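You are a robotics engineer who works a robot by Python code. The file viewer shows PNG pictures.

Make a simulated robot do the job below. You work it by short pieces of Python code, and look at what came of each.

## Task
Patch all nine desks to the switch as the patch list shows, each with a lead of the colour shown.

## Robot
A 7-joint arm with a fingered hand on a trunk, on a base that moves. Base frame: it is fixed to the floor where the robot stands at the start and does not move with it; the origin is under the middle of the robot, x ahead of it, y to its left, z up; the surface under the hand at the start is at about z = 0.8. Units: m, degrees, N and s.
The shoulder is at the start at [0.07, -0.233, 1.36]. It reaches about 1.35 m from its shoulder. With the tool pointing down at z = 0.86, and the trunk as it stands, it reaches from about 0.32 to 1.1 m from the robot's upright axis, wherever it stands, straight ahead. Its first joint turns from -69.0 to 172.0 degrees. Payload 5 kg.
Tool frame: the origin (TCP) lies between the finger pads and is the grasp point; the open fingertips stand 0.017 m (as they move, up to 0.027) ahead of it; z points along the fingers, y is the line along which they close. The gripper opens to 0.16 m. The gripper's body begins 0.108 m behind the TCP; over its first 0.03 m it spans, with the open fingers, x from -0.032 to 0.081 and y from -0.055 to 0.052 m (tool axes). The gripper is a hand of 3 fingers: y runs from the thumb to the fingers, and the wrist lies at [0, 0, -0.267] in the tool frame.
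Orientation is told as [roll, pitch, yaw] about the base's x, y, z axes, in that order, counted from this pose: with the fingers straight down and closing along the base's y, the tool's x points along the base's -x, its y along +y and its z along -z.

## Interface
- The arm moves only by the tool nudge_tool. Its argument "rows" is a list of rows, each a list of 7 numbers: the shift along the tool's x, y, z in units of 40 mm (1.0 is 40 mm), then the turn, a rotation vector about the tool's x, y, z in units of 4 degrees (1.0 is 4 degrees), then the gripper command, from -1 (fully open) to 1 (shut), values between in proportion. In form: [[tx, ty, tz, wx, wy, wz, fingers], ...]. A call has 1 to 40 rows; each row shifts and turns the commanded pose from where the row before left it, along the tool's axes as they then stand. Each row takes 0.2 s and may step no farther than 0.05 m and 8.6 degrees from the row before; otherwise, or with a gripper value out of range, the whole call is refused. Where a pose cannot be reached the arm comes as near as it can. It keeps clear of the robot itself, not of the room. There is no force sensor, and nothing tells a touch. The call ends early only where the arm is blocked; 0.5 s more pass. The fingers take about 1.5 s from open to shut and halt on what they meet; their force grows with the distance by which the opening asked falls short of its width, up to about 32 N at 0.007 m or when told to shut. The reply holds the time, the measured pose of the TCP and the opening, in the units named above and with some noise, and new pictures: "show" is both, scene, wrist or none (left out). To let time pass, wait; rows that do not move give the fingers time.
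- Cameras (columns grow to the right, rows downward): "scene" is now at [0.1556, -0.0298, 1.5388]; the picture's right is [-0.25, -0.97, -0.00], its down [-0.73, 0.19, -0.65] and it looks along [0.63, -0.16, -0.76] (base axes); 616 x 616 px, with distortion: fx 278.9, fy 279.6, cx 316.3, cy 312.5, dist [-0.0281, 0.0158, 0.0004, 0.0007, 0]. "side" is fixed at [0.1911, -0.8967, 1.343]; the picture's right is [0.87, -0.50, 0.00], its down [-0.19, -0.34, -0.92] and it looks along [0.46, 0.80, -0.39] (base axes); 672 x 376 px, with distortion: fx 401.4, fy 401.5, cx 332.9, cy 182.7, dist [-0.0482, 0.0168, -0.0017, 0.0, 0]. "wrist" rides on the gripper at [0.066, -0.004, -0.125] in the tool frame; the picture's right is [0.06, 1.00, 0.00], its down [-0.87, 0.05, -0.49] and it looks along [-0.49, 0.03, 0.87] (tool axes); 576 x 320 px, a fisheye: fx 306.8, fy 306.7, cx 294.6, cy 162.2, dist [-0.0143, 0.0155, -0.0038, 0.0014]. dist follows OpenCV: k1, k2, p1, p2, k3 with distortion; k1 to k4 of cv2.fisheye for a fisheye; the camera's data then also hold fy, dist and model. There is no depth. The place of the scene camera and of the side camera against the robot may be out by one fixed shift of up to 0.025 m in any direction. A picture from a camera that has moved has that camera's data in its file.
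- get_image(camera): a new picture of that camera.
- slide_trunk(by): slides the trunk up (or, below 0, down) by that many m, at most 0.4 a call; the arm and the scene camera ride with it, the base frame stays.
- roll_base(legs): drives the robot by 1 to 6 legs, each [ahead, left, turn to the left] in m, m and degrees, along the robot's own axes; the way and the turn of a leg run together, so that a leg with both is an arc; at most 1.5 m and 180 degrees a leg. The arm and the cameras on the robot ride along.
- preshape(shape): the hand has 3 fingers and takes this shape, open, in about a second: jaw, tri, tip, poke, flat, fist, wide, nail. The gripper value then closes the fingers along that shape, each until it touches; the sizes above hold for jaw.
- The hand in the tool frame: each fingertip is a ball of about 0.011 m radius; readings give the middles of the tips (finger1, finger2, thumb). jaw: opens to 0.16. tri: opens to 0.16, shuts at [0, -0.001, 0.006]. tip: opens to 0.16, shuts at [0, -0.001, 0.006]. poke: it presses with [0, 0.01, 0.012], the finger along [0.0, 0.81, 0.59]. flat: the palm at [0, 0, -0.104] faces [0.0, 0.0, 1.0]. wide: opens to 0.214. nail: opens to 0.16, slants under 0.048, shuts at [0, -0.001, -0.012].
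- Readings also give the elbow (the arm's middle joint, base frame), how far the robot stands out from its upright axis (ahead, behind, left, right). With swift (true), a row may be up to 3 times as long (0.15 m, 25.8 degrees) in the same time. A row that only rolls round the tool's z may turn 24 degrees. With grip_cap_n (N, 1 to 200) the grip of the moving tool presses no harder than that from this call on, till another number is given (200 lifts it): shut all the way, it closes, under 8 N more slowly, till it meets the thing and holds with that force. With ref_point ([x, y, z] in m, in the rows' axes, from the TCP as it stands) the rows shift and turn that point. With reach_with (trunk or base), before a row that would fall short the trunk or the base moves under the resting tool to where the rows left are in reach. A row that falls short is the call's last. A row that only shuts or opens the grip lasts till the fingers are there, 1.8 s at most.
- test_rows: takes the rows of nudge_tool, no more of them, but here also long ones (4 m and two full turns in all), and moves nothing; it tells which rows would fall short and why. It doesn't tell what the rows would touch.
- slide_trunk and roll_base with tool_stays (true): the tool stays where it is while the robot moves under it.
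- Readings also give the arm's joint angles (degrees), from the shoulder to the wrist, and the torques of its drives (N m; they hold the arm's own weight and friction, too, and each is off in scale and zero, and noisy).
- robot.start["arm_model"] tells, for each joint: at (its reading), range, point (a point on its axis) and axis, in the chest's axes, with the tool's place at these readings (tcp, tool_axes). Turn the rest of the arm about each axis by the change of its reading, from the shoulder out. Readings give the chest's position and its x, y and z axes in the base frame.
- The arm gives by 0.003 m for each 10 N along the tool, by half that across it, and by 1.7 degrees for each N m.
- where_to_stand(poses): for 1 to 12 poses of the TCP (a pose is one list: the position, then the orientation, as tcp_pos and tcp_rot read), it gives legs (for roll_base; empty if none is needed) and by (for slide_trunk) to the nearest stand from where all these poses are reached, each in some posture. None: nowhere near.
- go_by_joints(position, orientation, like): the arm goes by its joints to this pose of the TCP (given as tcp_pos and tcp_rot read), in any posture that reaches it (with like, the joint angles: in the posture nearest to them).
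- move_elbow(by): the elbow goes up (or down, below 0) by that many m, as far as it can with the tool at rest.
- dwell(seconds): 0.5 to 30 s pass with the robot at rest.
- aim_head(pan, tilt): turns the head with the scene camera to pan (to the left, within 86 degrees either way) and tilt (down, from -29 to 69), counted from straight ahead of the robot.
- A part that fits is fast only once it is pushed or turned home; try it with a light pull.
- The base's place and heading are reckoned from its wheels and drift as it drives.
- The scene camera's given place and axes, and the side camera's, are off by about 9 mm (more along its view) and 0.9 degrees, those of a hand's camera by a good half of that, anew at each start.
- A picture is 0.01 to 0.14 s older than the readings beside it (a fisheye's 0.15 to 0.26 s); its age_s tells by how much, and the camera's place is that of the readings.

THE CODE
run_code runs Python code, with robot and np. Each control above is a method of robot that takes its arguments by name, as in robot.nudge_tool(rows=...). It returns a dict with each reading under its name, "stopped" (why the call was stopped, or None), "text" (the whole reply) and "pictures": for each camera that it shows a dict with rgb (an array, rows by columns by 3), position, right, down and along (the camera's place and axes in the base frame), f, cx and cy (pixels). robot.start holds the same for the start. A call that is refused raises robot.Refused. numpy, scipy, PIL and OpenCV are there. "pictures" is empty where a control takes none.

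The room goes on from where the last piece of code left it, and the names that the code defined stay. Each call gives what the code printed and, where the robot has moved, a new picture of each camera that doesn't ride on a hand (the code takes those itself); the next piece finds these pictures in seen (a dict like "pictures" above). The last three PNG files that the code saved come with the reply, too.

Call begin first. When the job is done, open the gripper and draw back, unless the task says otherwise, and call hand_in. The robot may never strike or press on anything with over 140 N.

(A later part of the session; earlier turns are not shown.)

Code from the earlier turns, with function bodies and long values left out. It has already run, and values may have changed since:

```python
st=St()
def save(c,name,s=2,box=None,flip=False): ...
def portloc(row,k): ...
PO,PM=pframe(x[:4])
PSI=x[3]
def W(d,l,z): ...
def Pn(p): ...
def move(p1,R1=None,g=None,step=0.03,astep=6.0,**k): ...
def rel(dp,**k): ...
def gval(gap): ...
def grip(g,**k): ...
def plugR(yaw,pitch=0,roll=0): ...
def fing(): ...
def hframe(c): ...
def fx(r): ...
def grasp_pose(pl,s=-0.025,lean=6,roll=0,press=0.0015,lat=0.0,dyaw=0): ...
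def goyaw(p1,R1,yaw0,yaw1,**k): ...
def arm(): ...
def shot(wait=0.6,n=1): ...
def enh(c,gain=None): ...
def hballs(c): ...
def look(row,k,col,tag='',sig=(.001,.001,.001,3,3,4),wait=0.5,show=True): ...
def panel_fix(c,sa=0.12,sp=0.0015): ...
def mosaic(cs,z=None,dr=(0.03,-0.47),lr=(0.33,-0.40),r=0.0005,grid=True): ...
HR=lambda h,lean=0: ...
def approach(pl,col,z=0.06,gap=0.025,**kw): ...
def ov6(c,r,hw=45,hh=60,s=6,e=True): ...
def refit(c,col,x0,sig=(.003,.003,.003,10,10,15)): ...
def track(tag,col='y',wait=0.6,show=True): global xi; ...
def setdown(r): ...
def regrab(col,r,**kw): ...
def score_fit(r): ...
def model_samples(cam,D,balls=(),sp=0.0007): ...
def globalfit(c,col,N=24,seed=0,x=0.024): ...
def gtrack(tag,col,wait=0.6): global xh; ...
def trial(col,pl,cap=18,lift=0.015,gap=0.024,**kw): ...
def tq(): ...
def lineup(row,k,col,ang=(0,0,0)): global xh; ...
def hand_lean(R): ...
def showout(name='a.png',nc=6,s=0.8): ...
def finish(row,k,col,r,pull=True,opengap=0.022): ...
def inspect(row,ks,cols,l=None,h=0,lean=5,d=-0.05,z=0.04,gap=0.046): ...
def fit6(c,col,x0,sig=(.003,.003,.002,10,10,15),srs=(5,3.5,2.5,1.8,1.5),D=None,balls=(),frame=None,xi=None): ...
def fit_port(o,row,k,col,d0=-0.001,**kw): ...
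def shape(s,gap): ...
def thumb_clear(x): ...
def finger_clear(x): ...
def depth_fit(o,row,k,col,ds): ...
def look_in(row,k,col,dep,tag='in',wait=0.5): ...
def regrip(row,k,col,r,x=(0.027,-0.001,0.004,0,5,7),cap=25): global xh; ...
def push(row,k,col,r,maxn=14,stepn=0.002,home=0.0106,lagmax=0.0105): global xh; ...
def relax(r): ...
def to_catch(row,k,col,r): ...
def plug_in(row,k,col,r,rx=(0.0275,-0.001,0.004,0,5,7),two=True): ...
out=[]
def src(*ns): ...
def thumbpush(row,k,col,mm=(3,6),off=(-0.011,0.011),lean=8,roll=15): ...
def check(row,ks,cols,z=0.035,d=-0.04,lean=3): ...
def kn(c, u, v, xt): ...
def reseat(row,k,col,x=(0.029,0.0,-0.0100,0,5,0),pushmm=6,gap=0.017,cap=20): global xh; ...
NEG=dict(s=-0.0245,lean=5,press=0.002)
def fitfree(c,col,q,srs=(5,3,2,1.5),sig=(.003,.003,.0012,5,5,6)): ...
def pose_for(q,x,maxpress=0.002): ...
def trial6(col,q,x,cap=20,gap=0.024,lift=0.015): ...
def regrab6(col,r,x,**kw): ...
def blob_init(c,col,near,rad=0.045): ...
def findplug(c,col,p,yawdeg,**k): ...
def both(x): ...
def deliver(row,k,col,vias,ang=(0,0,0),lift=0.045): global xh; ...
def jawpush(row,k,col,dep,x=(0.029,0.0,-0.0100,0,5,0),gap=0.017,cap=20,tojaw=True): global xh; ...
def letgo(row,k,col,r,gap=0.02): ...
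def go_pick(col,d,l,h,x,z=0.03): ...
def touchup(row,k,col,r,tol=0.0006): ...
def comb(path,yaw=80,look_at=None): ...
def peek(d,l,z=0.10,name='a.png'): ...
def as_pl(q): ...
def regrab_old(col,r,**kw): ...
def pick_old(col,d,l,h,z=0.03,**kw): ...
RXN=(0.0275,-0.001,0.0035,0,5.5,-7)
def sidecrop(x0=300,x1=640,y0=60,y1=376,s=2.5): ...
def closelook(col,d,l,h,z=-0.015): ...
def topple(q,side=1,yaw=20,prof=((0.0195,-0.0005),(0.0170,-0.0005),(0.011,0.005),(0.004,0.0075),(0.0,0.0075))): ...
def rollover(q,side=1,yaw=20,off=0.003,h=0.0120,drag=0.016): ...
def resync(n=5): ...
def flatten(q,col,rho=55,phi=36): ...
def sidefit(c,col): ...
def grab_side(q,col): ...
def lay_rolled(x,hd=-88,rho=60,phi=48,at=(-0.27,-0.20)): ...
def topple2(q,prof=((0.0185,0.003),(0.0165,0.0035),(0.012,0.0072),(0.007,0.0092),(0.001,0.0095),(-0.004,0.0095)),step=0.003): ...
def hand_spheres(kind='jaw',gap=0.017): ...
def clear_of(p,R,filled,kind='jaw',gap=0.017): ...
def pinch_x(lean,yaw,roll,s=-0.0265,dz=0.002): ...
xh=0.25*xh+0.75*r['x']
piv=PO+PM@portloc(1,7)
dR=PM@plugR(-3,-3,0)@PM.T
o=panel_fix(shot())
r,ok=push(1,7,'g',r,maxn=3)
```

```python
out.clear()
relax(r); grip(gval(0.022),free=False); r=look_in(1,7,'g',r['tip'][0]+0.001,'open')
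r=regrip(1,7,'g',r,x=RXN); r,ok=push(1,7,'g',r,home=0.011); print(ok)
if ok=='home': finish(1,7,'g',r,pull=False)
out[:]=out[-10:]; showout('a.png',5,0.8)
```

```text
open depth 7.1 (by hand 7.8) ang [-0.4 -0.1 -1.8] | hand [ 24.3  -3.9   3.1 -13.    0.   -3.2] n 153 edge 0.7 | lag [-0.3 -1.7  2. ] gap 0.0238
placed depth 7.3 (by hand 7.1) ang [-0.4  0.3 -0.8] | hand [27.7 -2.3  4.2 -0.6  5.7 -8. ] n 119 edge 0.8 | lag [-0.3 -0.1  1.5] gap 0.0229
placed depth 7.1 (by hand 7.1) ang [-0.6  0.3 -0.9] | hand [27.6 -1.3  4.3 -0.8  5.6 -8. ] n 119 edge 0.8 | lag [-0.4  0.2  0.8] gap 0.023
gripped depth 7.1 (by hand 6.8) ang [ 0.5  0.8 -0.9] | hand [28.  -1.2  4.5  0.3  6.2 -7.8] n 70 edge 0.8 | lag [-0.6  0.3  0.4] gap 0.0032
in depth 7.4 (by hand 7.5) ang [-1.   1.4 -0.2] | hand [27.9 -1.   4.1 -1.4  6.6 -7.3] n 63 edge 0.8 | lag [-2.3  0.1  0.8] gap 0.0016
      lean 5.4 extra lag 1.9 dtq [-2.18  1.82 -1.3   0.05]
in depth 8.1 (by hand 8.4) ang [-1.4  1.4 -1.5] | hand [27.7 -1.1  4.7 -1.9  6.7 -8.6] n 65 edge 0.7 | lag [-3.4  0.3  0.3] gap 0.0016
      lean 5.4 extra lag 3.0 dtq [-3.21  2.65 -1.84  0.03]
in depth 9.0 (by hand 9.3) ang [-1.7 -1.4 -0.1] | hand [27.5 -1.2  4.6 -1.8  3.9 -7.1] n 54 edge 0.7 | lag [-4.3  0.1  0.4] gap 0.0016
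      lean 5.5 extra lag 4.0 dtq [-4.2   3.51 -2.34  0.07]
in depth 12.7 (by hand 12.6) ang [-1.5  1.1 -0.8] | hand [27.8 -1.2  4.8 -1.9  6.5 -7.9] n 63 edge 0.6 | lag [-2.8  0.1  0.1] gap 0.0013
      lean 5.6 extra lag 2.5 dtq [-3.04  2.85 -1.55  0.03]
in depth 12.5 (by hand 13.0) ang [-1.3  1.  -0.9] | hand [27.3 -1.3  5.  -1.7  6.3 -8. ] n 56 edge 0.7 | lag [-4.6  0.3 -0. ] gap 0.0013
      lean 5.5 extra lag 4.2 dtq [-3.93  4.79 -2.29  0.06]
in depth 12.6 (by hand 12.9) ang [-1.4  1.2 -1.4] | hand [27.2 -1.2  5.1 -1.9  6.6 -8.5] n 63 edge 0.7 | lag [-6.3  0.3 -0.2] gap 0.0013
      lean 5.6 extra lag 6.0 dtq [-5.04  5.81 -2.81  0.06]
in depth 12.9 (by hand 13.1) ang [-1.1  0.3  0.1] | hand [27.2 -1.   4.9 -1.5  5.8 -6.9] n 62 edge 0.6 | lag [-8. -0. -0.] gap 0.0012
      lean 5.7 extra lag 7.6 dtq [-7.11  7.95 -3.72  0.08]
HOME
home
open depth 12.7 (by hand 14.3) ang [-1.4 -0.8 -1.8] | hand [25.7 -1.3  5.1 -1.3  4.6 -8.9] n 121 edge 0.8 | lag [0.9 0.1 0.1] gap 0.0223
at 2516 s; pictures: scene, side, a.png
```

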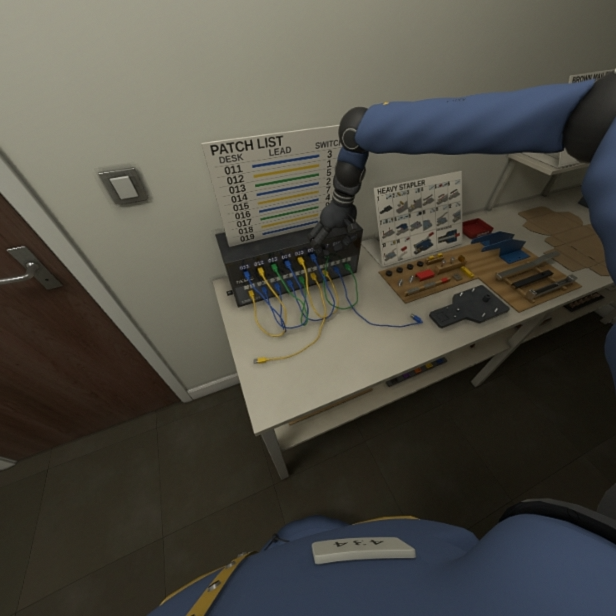

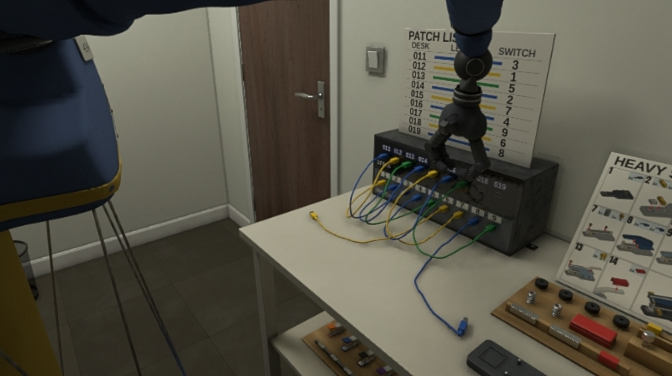

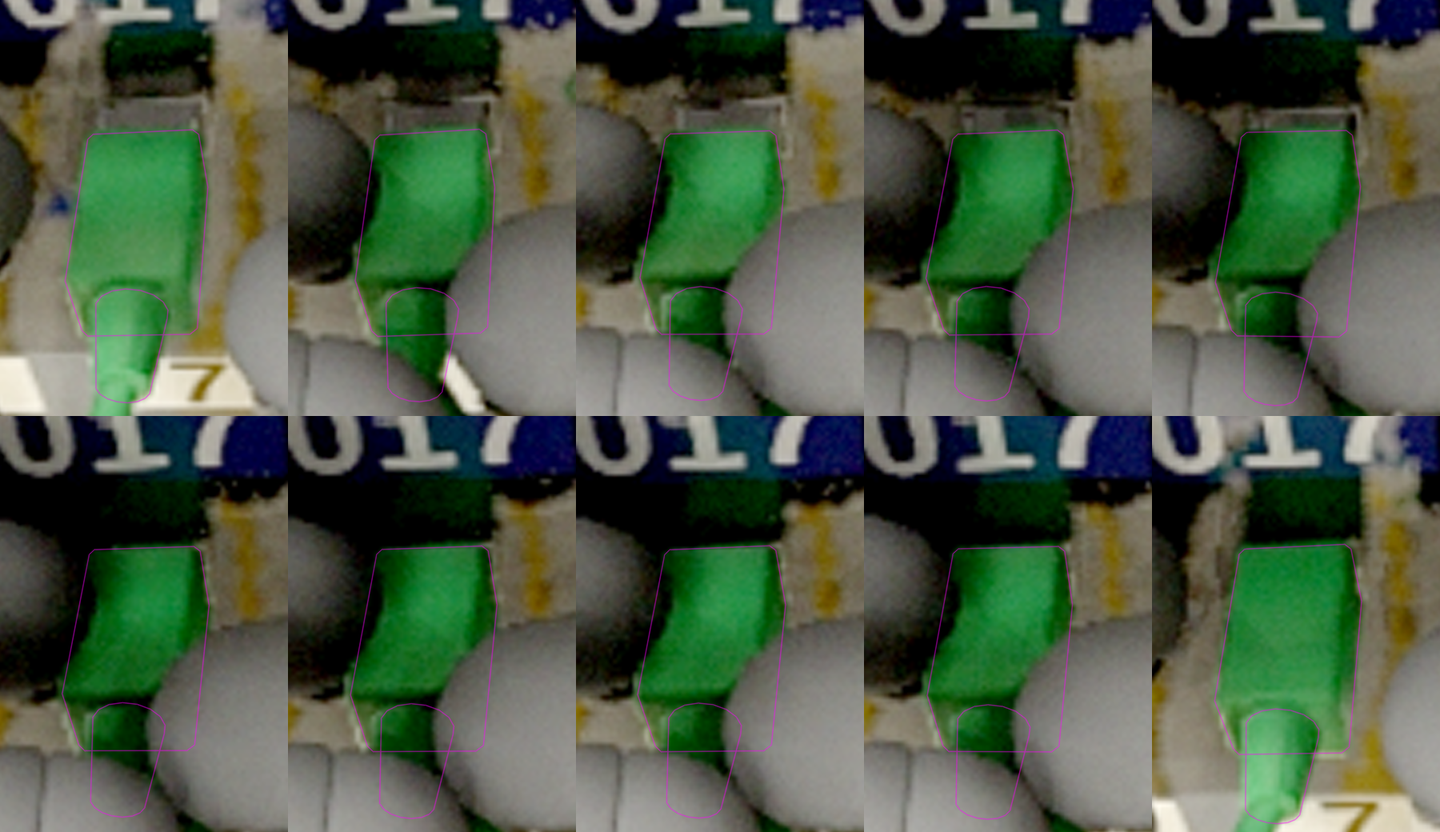

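```python
out.clear()
move(W(-0.16,-0.09,0.17),HR(0,5)); move(W(-0.24,0.20,0.13),HR(30,5),g=gval(0.05)); st.head=30
r=pick_old('y',-0.2385,0.222,78,**NEG); arm(); showout('a.png',2,1)
```

```text
found [-240.04  236.14  -54.1 ] ypr [75.5  1.   2.2] n 159 rms 0.22 115
[-2.1  0.2  2. ] 0.0244 [[14.4, 21.9, -13.0], [-15.6, 21.7, -11.8], [0.3, -24.4, -14.1]]
open [23.92 -2.04  5.13] ypr [-0.5  4.7 -0.4] n 155 rms 0.21
firm 67 [25.71 -1.68  4.35] ypr [ 0.5  3.3 -9.3] n 85 rms 0.17 spread 4 [1.4 0.2 1.7 0.3 0.8 1. ] gap 0.0051 [  7.1  13.4 -16.5]
clear -8.1 5.3
q [93.6, 19.1, -121.5, 110.5, -55.2, -7.4, 3.2] elbow(panel) [-0.327 -0.174  0.526] tcp(panel) [-0.2474  0.2123 -0.0483] rpy [0.1, -5.2, 84.8]
at 2534 s; pictures: scene, side, a.png
```

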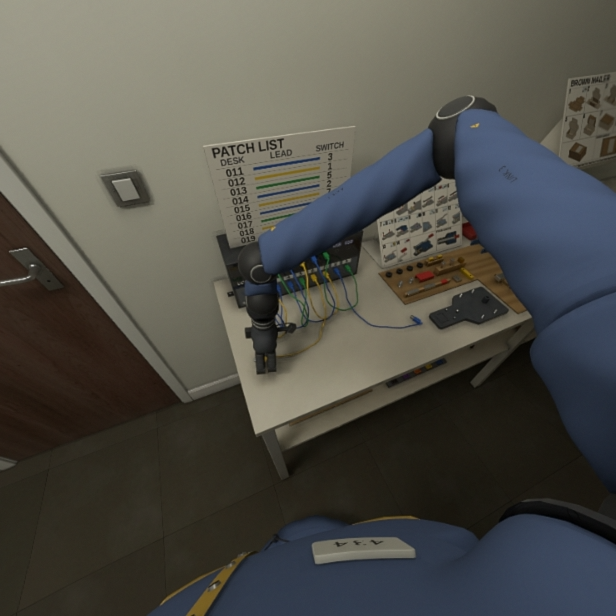

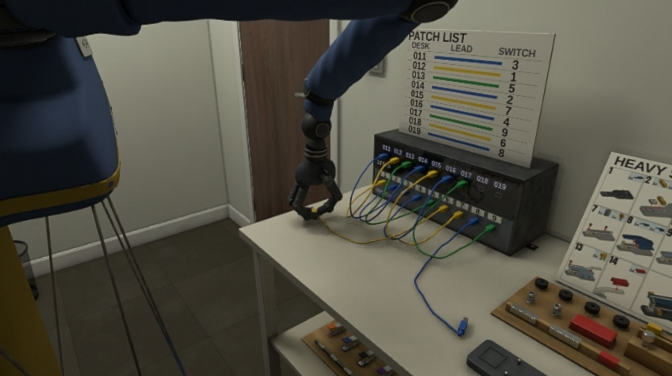

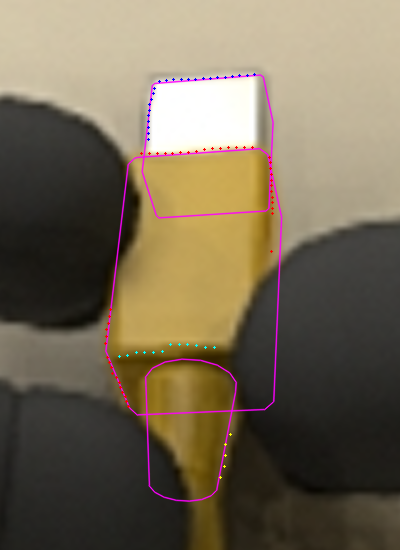

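```python
out.clear()
move(st.p+[0,0,0.045],step=0.012)
for d,l,z,h in [(-0.28,0.13,0.06,80),(-0.30,0.02,0.10,65),(-0.27,-0.07,0.12,35),(-0.20,-0.125,0.135,12)]: move(W(d,l,z),HR(h,4),step=0.015,astep=5)
st.head=12; c,r=gtrack('carried','y'); save(np.ascontiguousarray(enh(c)[::-1,::-1]),'b.png',1.6); showout('a.png',2,1)
```

```text
carried 75 [25.91 -1.69  5.08] ypr [ 0.3 -1.5 -7.3] n 92 rms 0.17 spread 2 [0.1 0.  0.1 0.  0.  0. ] gap 0.0046 [  7.1  13.4 -17.3]
at 2544 s; pictures: scene, side, b.png, a.png
```

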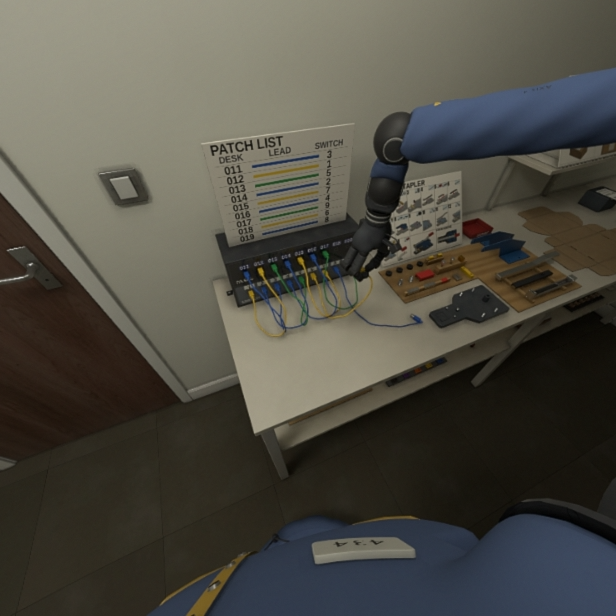

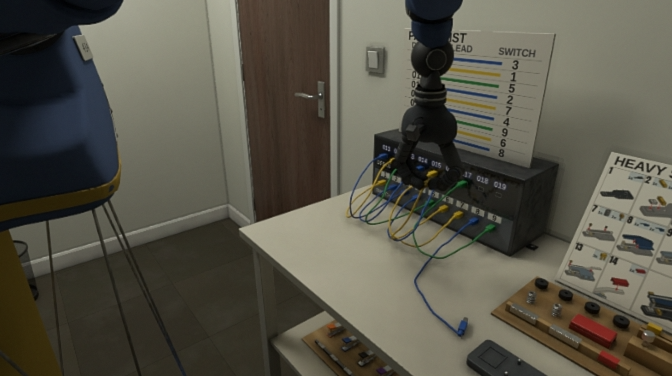

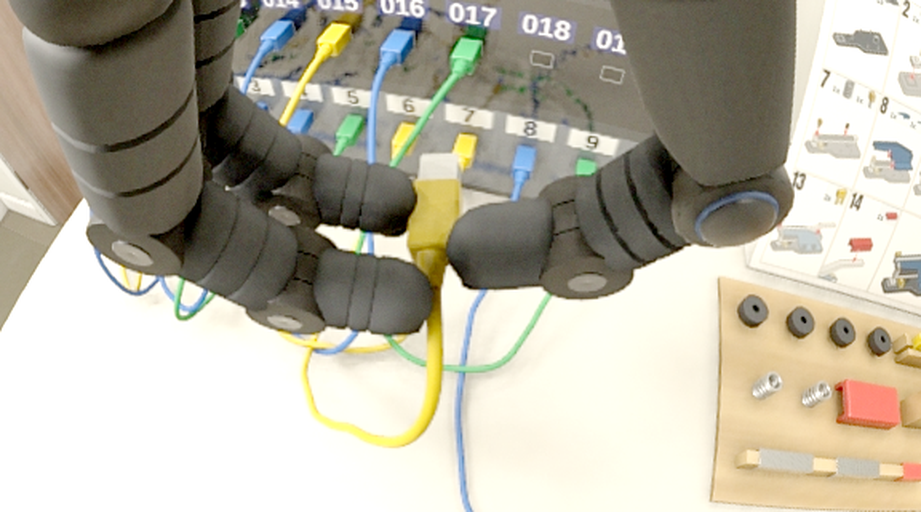

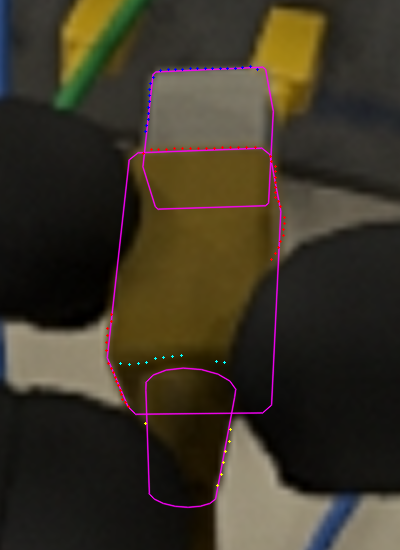

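```python
out.clear()
r=deliver(1,8,'y',vias=[(-0.125,-0.14,0.12,2)],ang=(0,0,1.2),lift=0)
showout('a.png',5,0.8)
```

```text
carried 82 [25.94 -1.86  5.14] ypr [-0.1 -1.8 -7.2] n 94 rms 0.13 spread 2 [0.5 0.  0.6 0.1 0.5 0.3] gap 0.0045 [  7.1  13.4 -17.3]
   clear thumb -5.2 fingers 4.2
far tip [-22.65  -0.11   4.21] (ref [-22.52   0.05   4.03] ) ang [-0.2 -0.1  0.1] | hand [25.81 -1.95  5.39] ypr [-0.3 -1.6 -8. ] n 93 rms 0.20 | lag [-0.6  0.3  0.1] nd 11 gap 0.0045
9 tip [-8.72 -0.43 -0.28] (ref [-8.8  -0.45 -0.13] ) ang [-0.2  0.5  1. ] | hand [25.93 -1.91  5.16] ypr [-0.2 -1.6 -7.9] n 82 rms 0.21 | lag [-0.4 -0.1  0.2] nd 7 gap 0.0045
4 tip [-4.05  0.51  0.8 ] (ref [-4.26  0.48  0.72] ) ang [ 0.1 -0.8  0.3] | hand [26.11 -1.87  5.18] ypr [-0.2 -2.2 -8.8] n 75 rms 0.17 | lag [-0.7  0.3  0.7] nd 7 gap 0.0045
1 tip [-0.81  0.07 -0.03] (ref [-0.65  0.25 -0.12] ) ang [-0.1 -0.1  0.5] | hand [25.8  -2.    5.37] ypr [-0.5 -1.6 -8.5] n 93 rms 0.20 | lag [-0.4  0.5  0.6] nd 3 gap 0.0045
    dtq [-0.9  -0.95 -0.22 -0.66 -0.09  0.03  0.  ]
at 2552 s; pictures: scene, side, a.png
```

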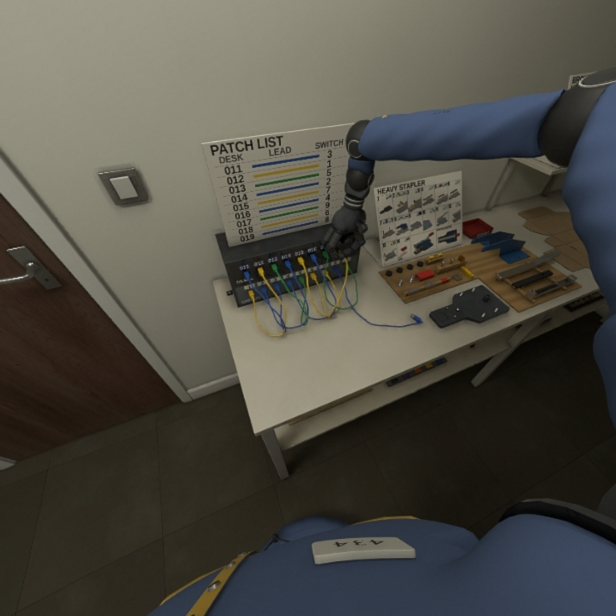

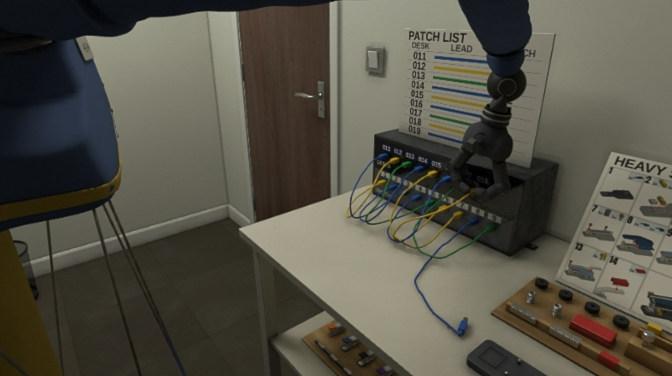

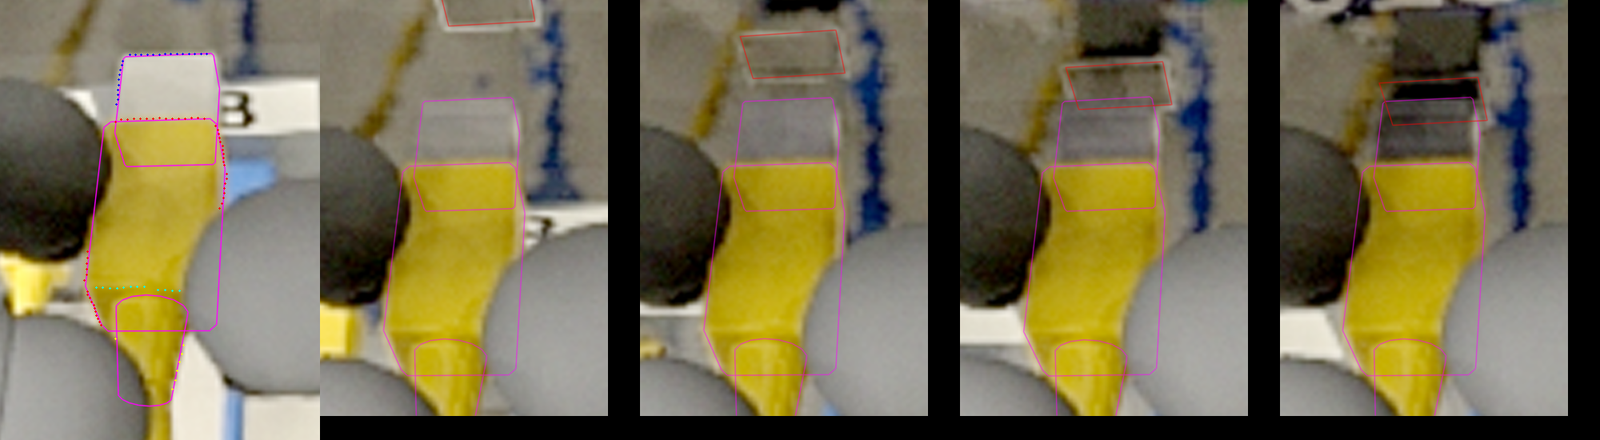

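```python
out.clear()
r,ok=to_catch(1,8,'y',r); print(ok)
if ok=='catch':
    for i in range(2):
        if r['tip'][0]<0.0068: r,ok2=push(1,8,'y',r,maxn=1)
    relax(r); grip(gval(0.021),free=False); r=look_in(1,8,'y',r['tip'][0]+0.001,'open')
    r=regrip(1,8,'y',r,x=RXN); r,ok=push(1,8,'y',r,home=0.011); print(ok)
    if ok=='home': finish(1,8,'y',r,pull=False)
out[:]=out[-10:]; showout('a.png',5,0.8)
```

```text
(no panel fix)
enter tip [ 2.02  1.03 -0.46] (ref [ 1.93  1.   -0.36] ) ang [ 0.1 -0.2 -0.1] | hand [26.05 -1.88  5.15] ypr [-0.2 -1.7 -9.2] n 93 rms 0.22 | lag [0.2 1.4 0.4] nd 0 gap 0.0045
      lean -1.5 extra lag -0.9 dtq [-0.37 -0.06 -0.02 -0.06]
enter tip [2.52 0.32 0.32] (ref [2.63 0.4  0.65] ) ang [0.2 0.3 0.6] | hand [25.85 -2.04  5.04] ypr [-0.2 -1.2 -8.6] n 88 rms 0.17 | lag [-1.1  0.8  1.4] nd 4 gap 0.0036
      lean -1.5 extra lag 0.4 dtq [-0.72  1.13 -0.36  0.02]
  (no panel fix)
in depth 5.3 (by hand 4.9) ang [-0.3 -0.9 -0.5] | hand [26.4 -2.1  4.4 -0.4 -2.4 -9.5] n 70 edge 0.9 | lag [-0.8  0.2  1.8] gap 0.0036
      lean -1.5 extra lag 0.1 dtq [-1.68  2.17 -0.61 -0.07]
catch
  (no panel fix)
in depth 5.1 (by hand 7.1) ang [ 0.4 -0.5 -1.3] | hand [ 24.2  -1.8   7.    0.2  -1.9 -10.3] n 56 edge 0.8 | lag [-0.8 -0.5 -1.1] gap 0.0036
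      lean -1.5 extra lag 0.1 dtq [-2.17  1.97 -0.76  0.  ]
  (no panel fix)
in depth 7.4 (by hand 8.0) ang [ 1.3 -0.3 -0.8] | hand [24.6 -1.8  6.4  1.  -1.5 -9.8] n 70 edge 0.7 | lag [-1.  -0.2 -0.5] gap 0.0036
      lean -1.4 extra lag 0.3 dtq [-3.14  2.82 -1.3   0.03]
open depth 7.5 (by hand 9.2) ang [-1.2 -0.9 -0.9] | hand [ 23.2  -1.9   5.4  -1.5  -2.5 -10.1] n 161 edge 0.5 | lag [0.8 0.7 0.7] gap 0.0215
  (no panel fix)
placed depth 6.0 (by hand 7.0) ang [-0.3 -0.2  0.1] | hand [26.5 -1.3  4.5 -0.1  5.4 -6.9] n 121 edge 0.8 | lag [ 0.4 -0.5 -0.4] gap 0.0215
  (no panel fix)
placed depth 7.7 (by hand 6.6) ang [-0.8 -0.   0.4] | hand [28.6 -0.   3.  -0.7  5.5 -6.7] n 120 edge 0.8 | lag [ 0.   0.7 -0. ] gap 0.0215
gripped depth 6.8 (by hand 6.2) ang [ 3.  -1.   0.3] | hand [28.   0.5  2.1  3.3  5.1 -6.5] n 63 edge 0.9 | lag [-0.3 -0.8  0.9] gap 0.0022
in depth 6.6 (by hand 6.8) ang [ 1.9 -2.2  0.9] | hand [27.8  0.2  2.2  2.4  3.7 -5.8] n 55 edge 1.0 | lag [-2.3 -0.5  0.9] gap 0.0004
      lean 5.7 extra lag 2.3 dtq [-0.57  2.35 -0.55 -0.01]
in depth 7.6 (by hand 7.7) ang [ 1.5 -0.2  0.7] | hand [27.8  0.   2.2  1.7  5.7 -6.2] n 56 edge 0.9 | lag [-3.3 -0.3  0.8] gap 0.0005
      lean 5.7 extra lag 3.4 dtq [-2.24  3.77 -1.37 -0.02]
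in depth 8.0 (by hand 8.1) ang [ 1.9 -0.3  1.5] | hand [27.8  0.1  2.1  2.2  5.6 -5.3] n 54 edge 0.9 | lag [-4.9 -0.4  0.9] gap 0.0005
      lean 5.7 extra lag 5.0 dtq [-3.03  4.5  -1.72  0.03]
in depth 11.0 (by hand 11.1) ang [1.2 0.4 0.3] | hand [27.7 -0.   2.2  1.4  6.3 -6.6] n 55 edge 0.8 | lag [-3.8 -0.1  0.8] gap 0.0004
      lean 5.8 extra lag 3.9 dtq [-2.9   4.08 -1.67  0.02]
in depth 12.6 (by hand 12.7) ang [1.5 0.4 0.6] | hand [27.7  0.1  2.1  1.6  6.3 -6.3] n 55 edge 0.7 | lag [-4.2 -0.2  0.9] gap 0.0004
      lean 5.7 extra lag 4.3 dtq [-3.77  4.39 -1.87 -0.05]
in depth 12.6 (by hand 12.8) ang [ 1.2 -0.   1.3] | hand [27.5 -0.1  2.2  1.4  5.9 -5.6] n 55 edge 0.8 | lag [-6.  -0.1  0.8] gap 0.0004
      lean 5.8 extra lag 6.0 dtq [-5.15  6.46 -2.91 -0.06]
in depth 12.7 (by hand 13.1) ang [1.2 0.2 1.2] | hand [27.2 -0.3  2.5  1.3  6.1 -5.7] n 54 edge 0.7 | lag [-7.6 -0.   0.6] gap 0.0004
      lean 5.8 extra lag 7.7 dtq [-6.78  7.66 -3.58 -0.11]
HOME
home
  (no panel fix)
open depth 13.7 (by hand 13.0) ang [-0.4 -2.4  1.1] | hand [28.2  0.1  2.3  0.1  3.2 -5.9] n 123 edge 0.7 | lag [ 0.1 -1.1  0.8] gap 0.0231
at 2576 s; pictures: scene, side, a.png
```

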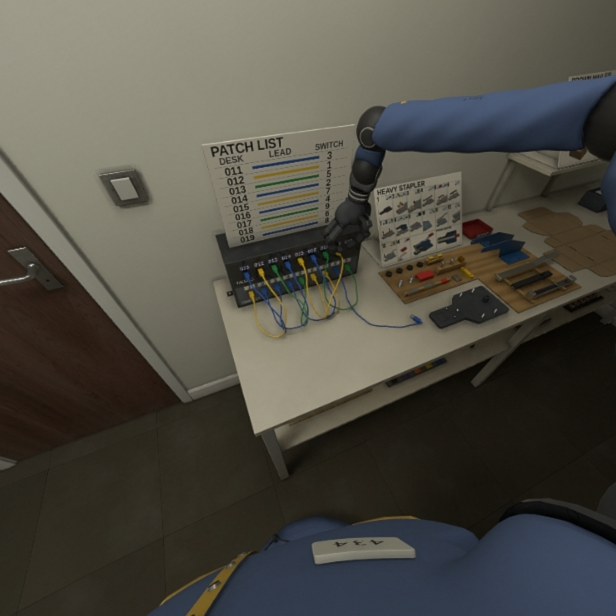

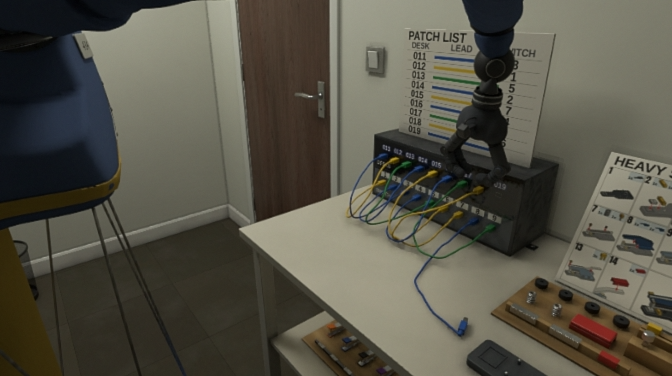

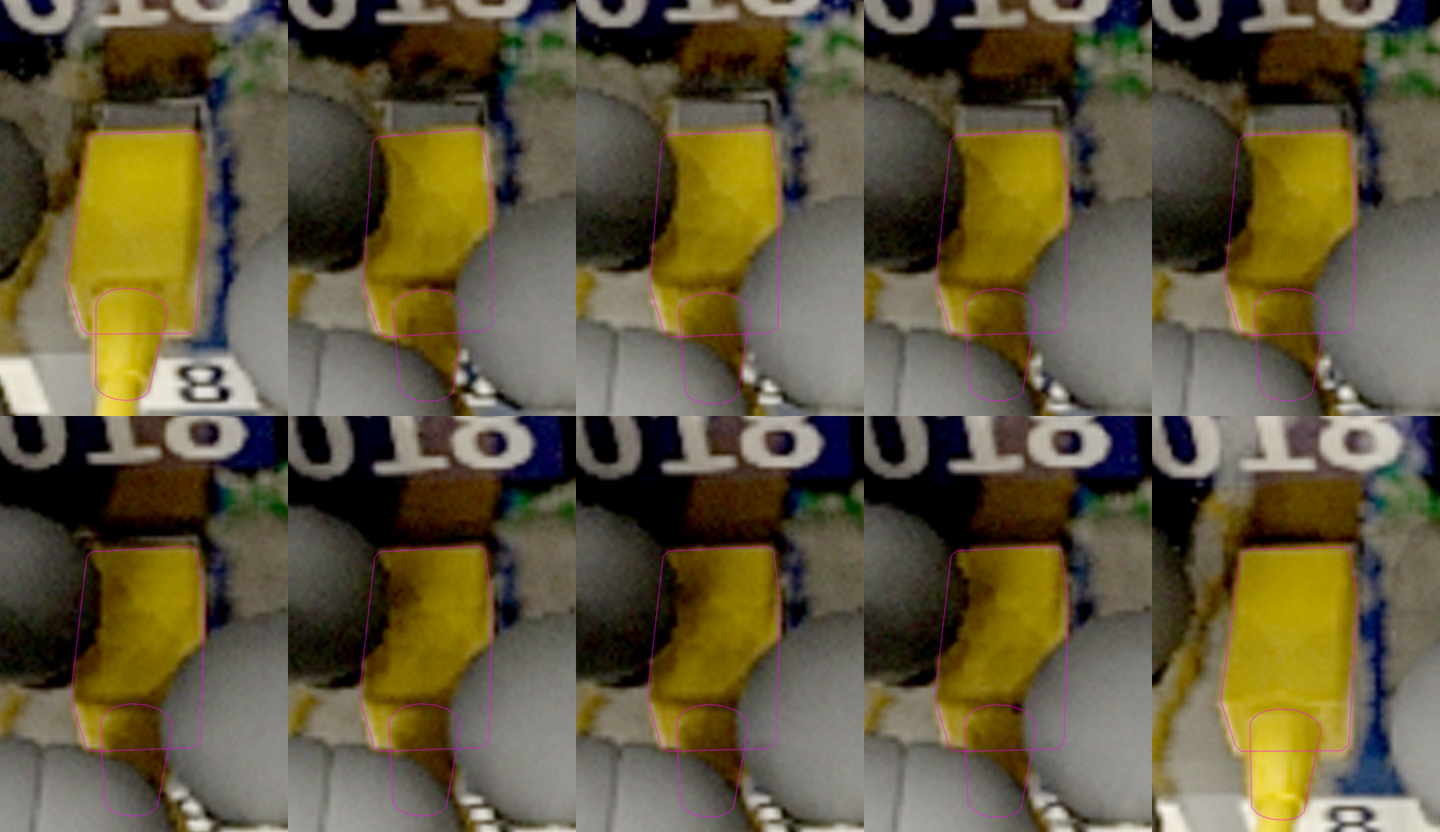

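```python
out.clear()
move(W(-0.16,-0.16,0.17),HR(0,5)); move(W(-0.27,-0.22,0.12),HR(0,0))
c=comb([(-0.278,-0.243),(-0.31,-0.225),(-0.345,-0.195),(-0.362,-0.175)],yaw=-100,look_at=(-0.32,-0.22))
```

```text
at 2598 s; pictures: scene, side, a.png
```

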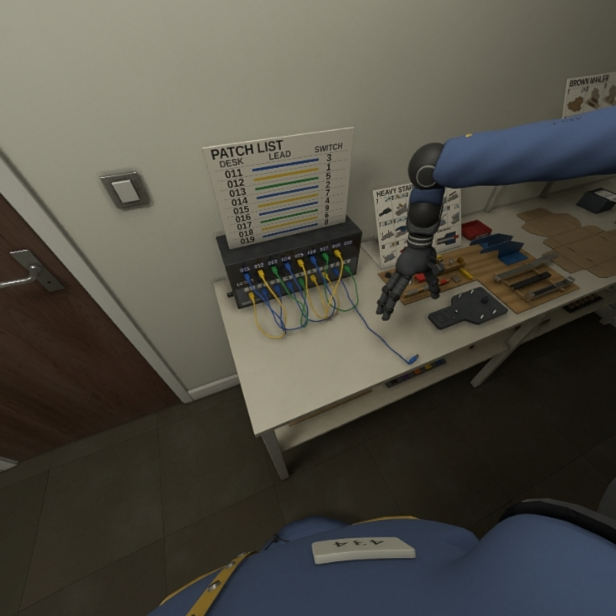

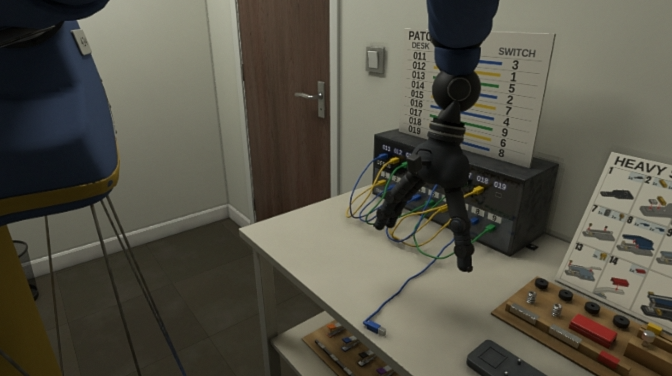

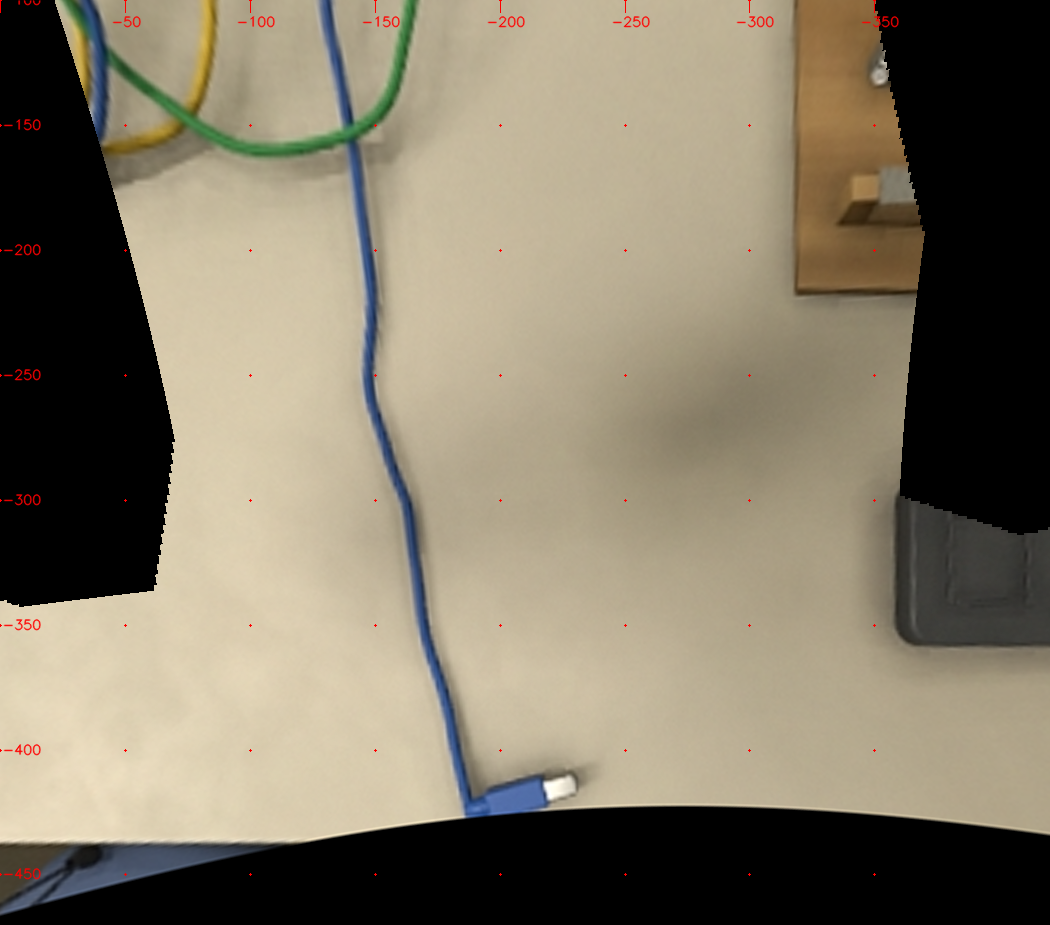

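```python
out.clear()
res=closelook('b',-0.418,-0.206,-78); arm(); showout('a.png',2,1); save(np.ascontiguousarray(enh(st.c)[::-1,::-1]),'b.png',1.6)
```

```text
0 [-416.02 -219.18  -53.93] ypr [-74.   -4.    0.5] n 106 rms 0.23 76
90 [-418.06 -217.81  -52.54] ypr [-75.9  -1.2  88.3] n 150 rms 0.07 143
q [100.5, 66.0, -125.6, 127.8, -68.4, -14.8, 127.2] elbow(panel) [-0.667 -0.477  0.524] tcp(panel) [-0.4202 -0.1928 -0.0161] rpy [0.1, -2.8, -68.8]
at 2604 s; pictures: scene, side, a.png, b.png
```

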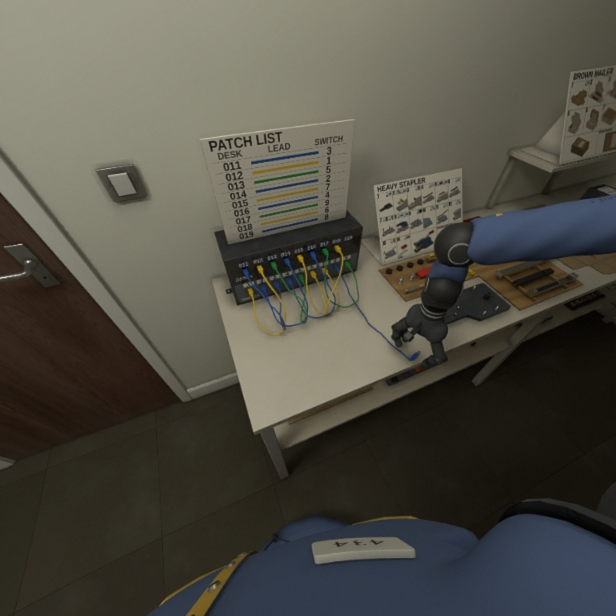

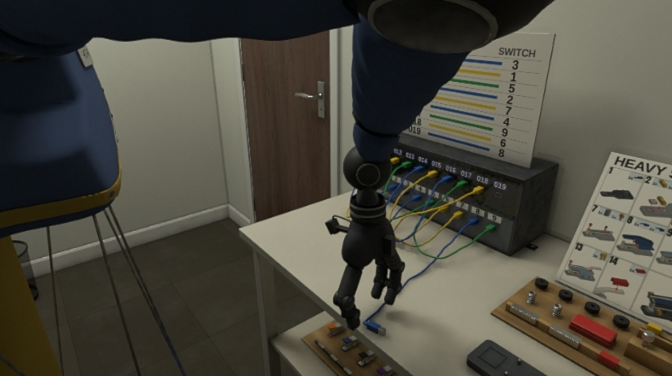

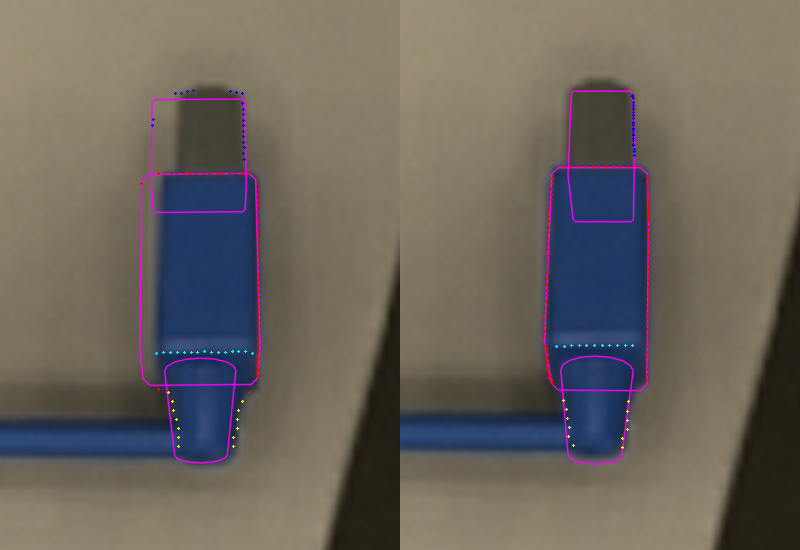

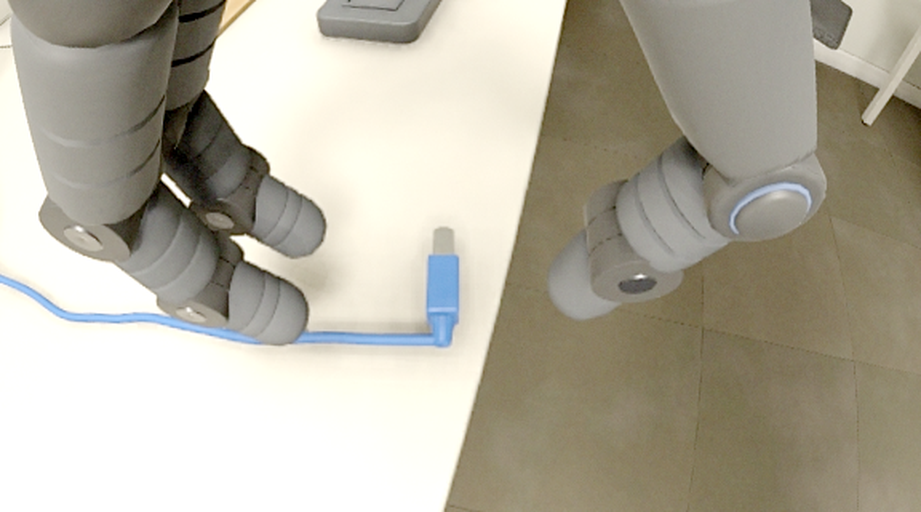

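```python
out.clear(); q=res[1]; hd=q['x'][3]; pl=as_pl(q)
ctr=pl['p']-plugR(pl['yaw'])@[0.0116,0,0]
plr=dict(p=ctr,yaw=pl['yaw']+180)
gp,gR=grasp_pose(plr,s=0.0,lean=0,roll=0,press=-0.0003)
move(st.p+[0,0,0.06]); goyaw(gp+[0,0,0.07],gR,PSI+st.head,PSI+hd+180); st.head=hd+180; arm()
grip(gval(0.023)); move(gp+[0,0,0.014],gR,step=0.012); c=shot()
q2=fit6(c,'b',q['x'],frame=(PO,PM),balls=hballs(c),sig=(.003,.003,.0007,4,3,4),srs=(6,4,2.5,1.5)); print(fx(q2)); out.append(ov6(c,q2,40,55,5))
save(np.ascontiguousarray(enh(c)[::-1,::-1]),'b.png',1.6); showout('a.png',2,1); print(np.round((c['tcp']-st.p)@PM*1000,1))
```

```text
q [102.5, 69.6, -124.4, 126.9, -69.2, -10.1, -59.1] elbow(panel) [-0.7   -0.485  0.527] tcp(panel) [-0.4216 -0.2069  0.0083] rpy [0.2, -0.1, 113.4]
[-416.89 -217.22  -51.89] ypr [-74.9   1.3  88.2] n 162 rms 0.32
[-0.5 -0.2 -0.5]
at 2614 s; pictures: scene, side, b.png, a.png
```

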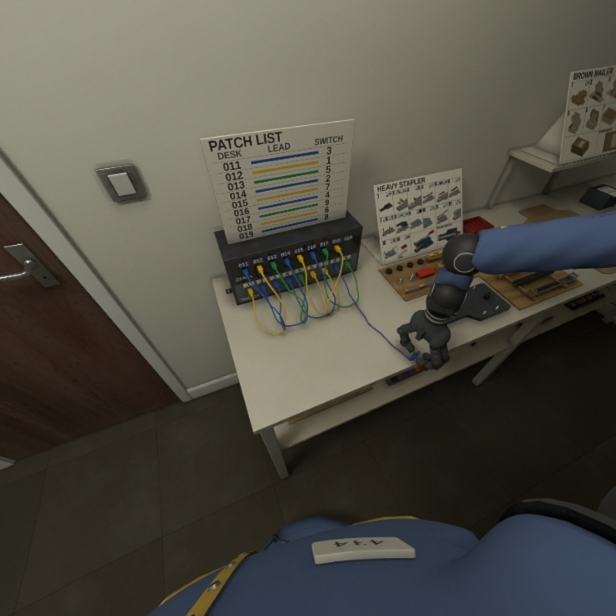

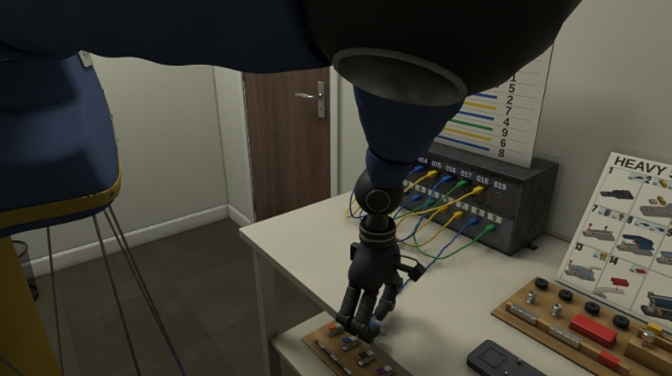

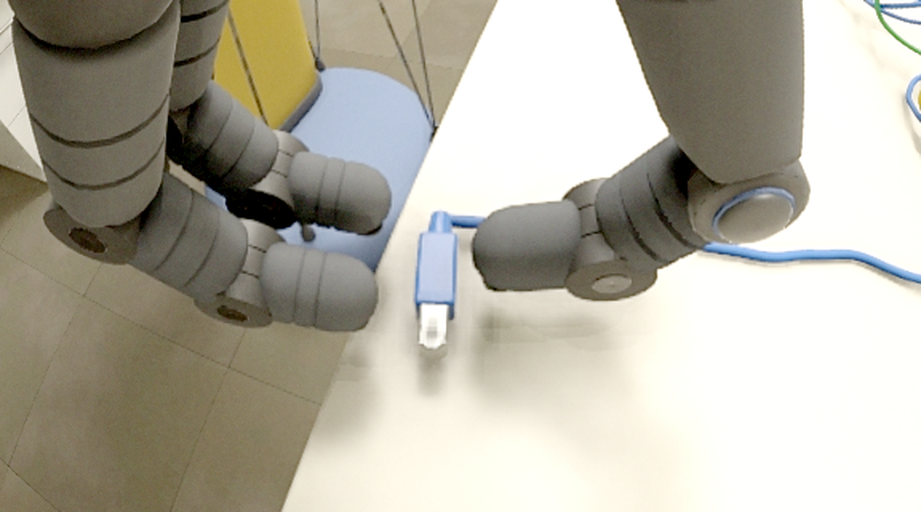

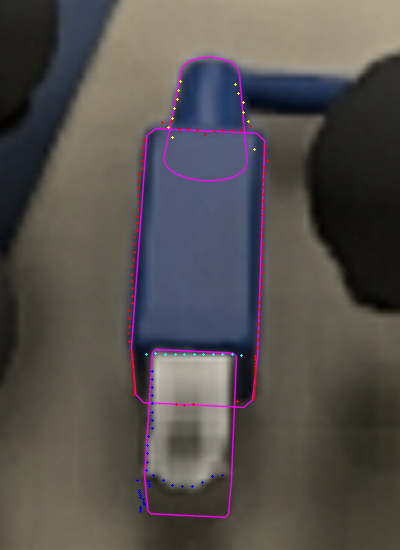

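```python
out.clear()
pl=as_pl(q2); ctr=pl['p']-plugR(pl['yaw'])@[0.0116,0,0]; plr=dict(p=ctr,yaw=pl['yaw']+180)
gp,gR=grasp_pose(plr,s=0.0,lean=0,roll=0,press=-0.0003)
move(gp,gR,step=0.004,free=False); grip(1.0,grip_cap_n=5,free=False); robot.dwell(seconds=0.8)
move(gp+[0,0,0.008],gR,step=0.004); grip(1.0,grip_cap_n=15); c1=shot(1.0); fing()
r=fit6(c1,'b',[-0.0116,0,0.007,180,0,88],balls=hballs(c1),frame=hframe(c1),srs=(6,4,2.5,1.5),sig=(.004,.004,.003,10,10,15)); print(fx(r)); out.append(ov6(c1,r,40,55,5))
save(np.ascontiguousarray(enh(c1)[::-1,::-1]),'b.png',1.6); showout('a.png',2,1)
```

```text
[ 0.2 -0.8 -0.7] 0.0066 [[14.8, 12.4, -11.8], [-15.1, 11.4, -11.8], [-0.5, -16.0, -13.5]]
[-13.12  -1.68  10.99] ypr [180.5  -0.3  91.9] n 109 rms 0.29
at 2620 s; pictures: scene, side, b.png, a.png
```

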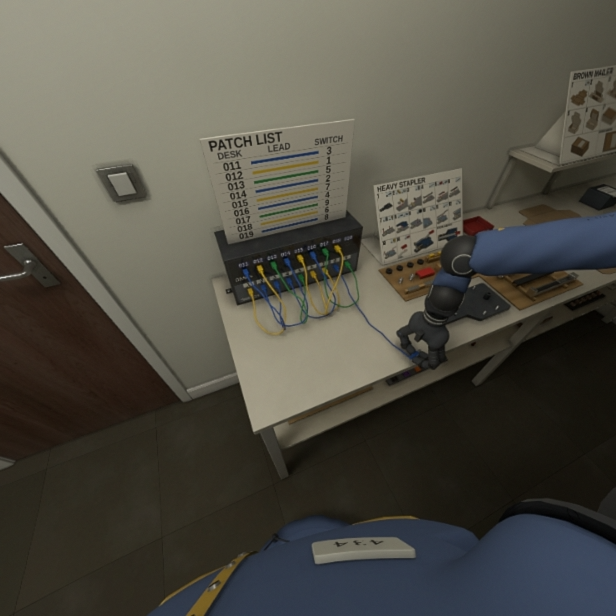

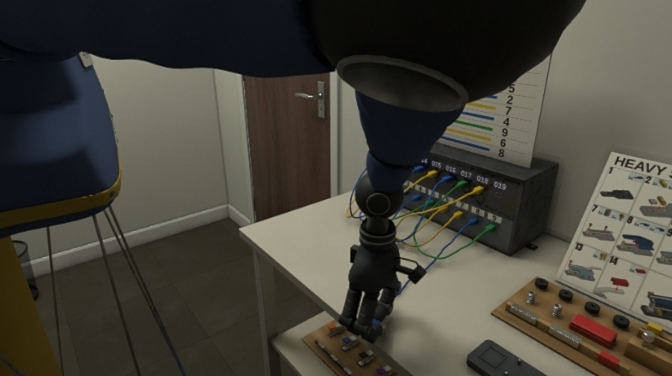

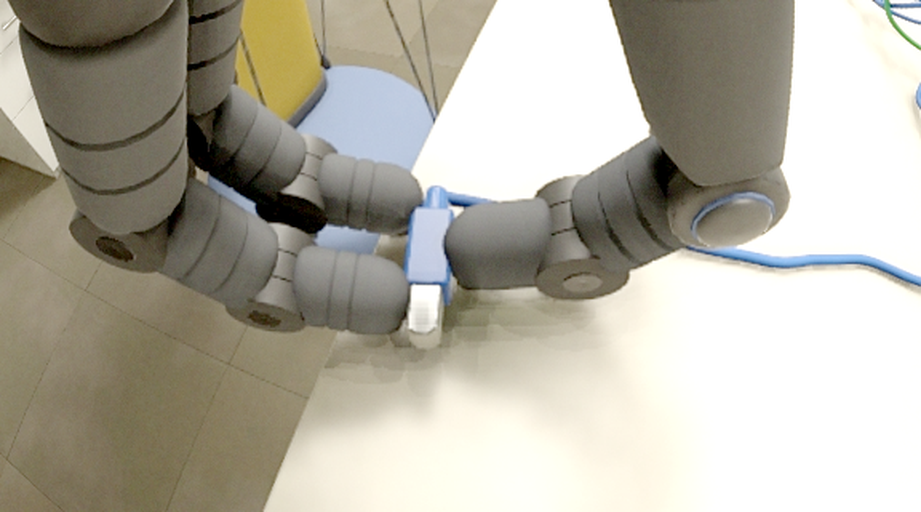

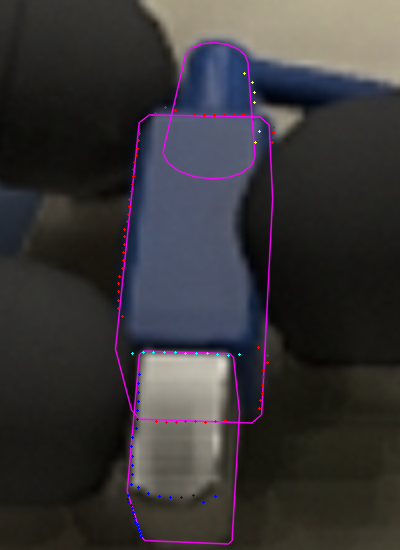

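```python
out.clear(); zt=Pn(st.p)[2]+0.004
move(W(-0.385,-0.245,zt),HR(80,0),step=0.012,astep=5); move(W(-0.345,-0.275,zt),HR(62,0),step=0.012,astep=5); st.head=62
c=shot(1.0); fing(); save(np.ascontiguousarray(enh(c)[::-1,::-1]),'b.png',1.6)
save(mosaic([c],dr=(-0.12,-0.44),lr=(-0.05,-0.40),r=0.0004),'a.png',1)
```

```text
[-0.4  0.5 -0.5] 0.0066 [[14.8, 12.4, -11.8], [-15.3, 13.4, -11.6], [-0.5, -16.0, -13.5]]
at 2625 s; pictures: scene, side, b.png, a.png
```

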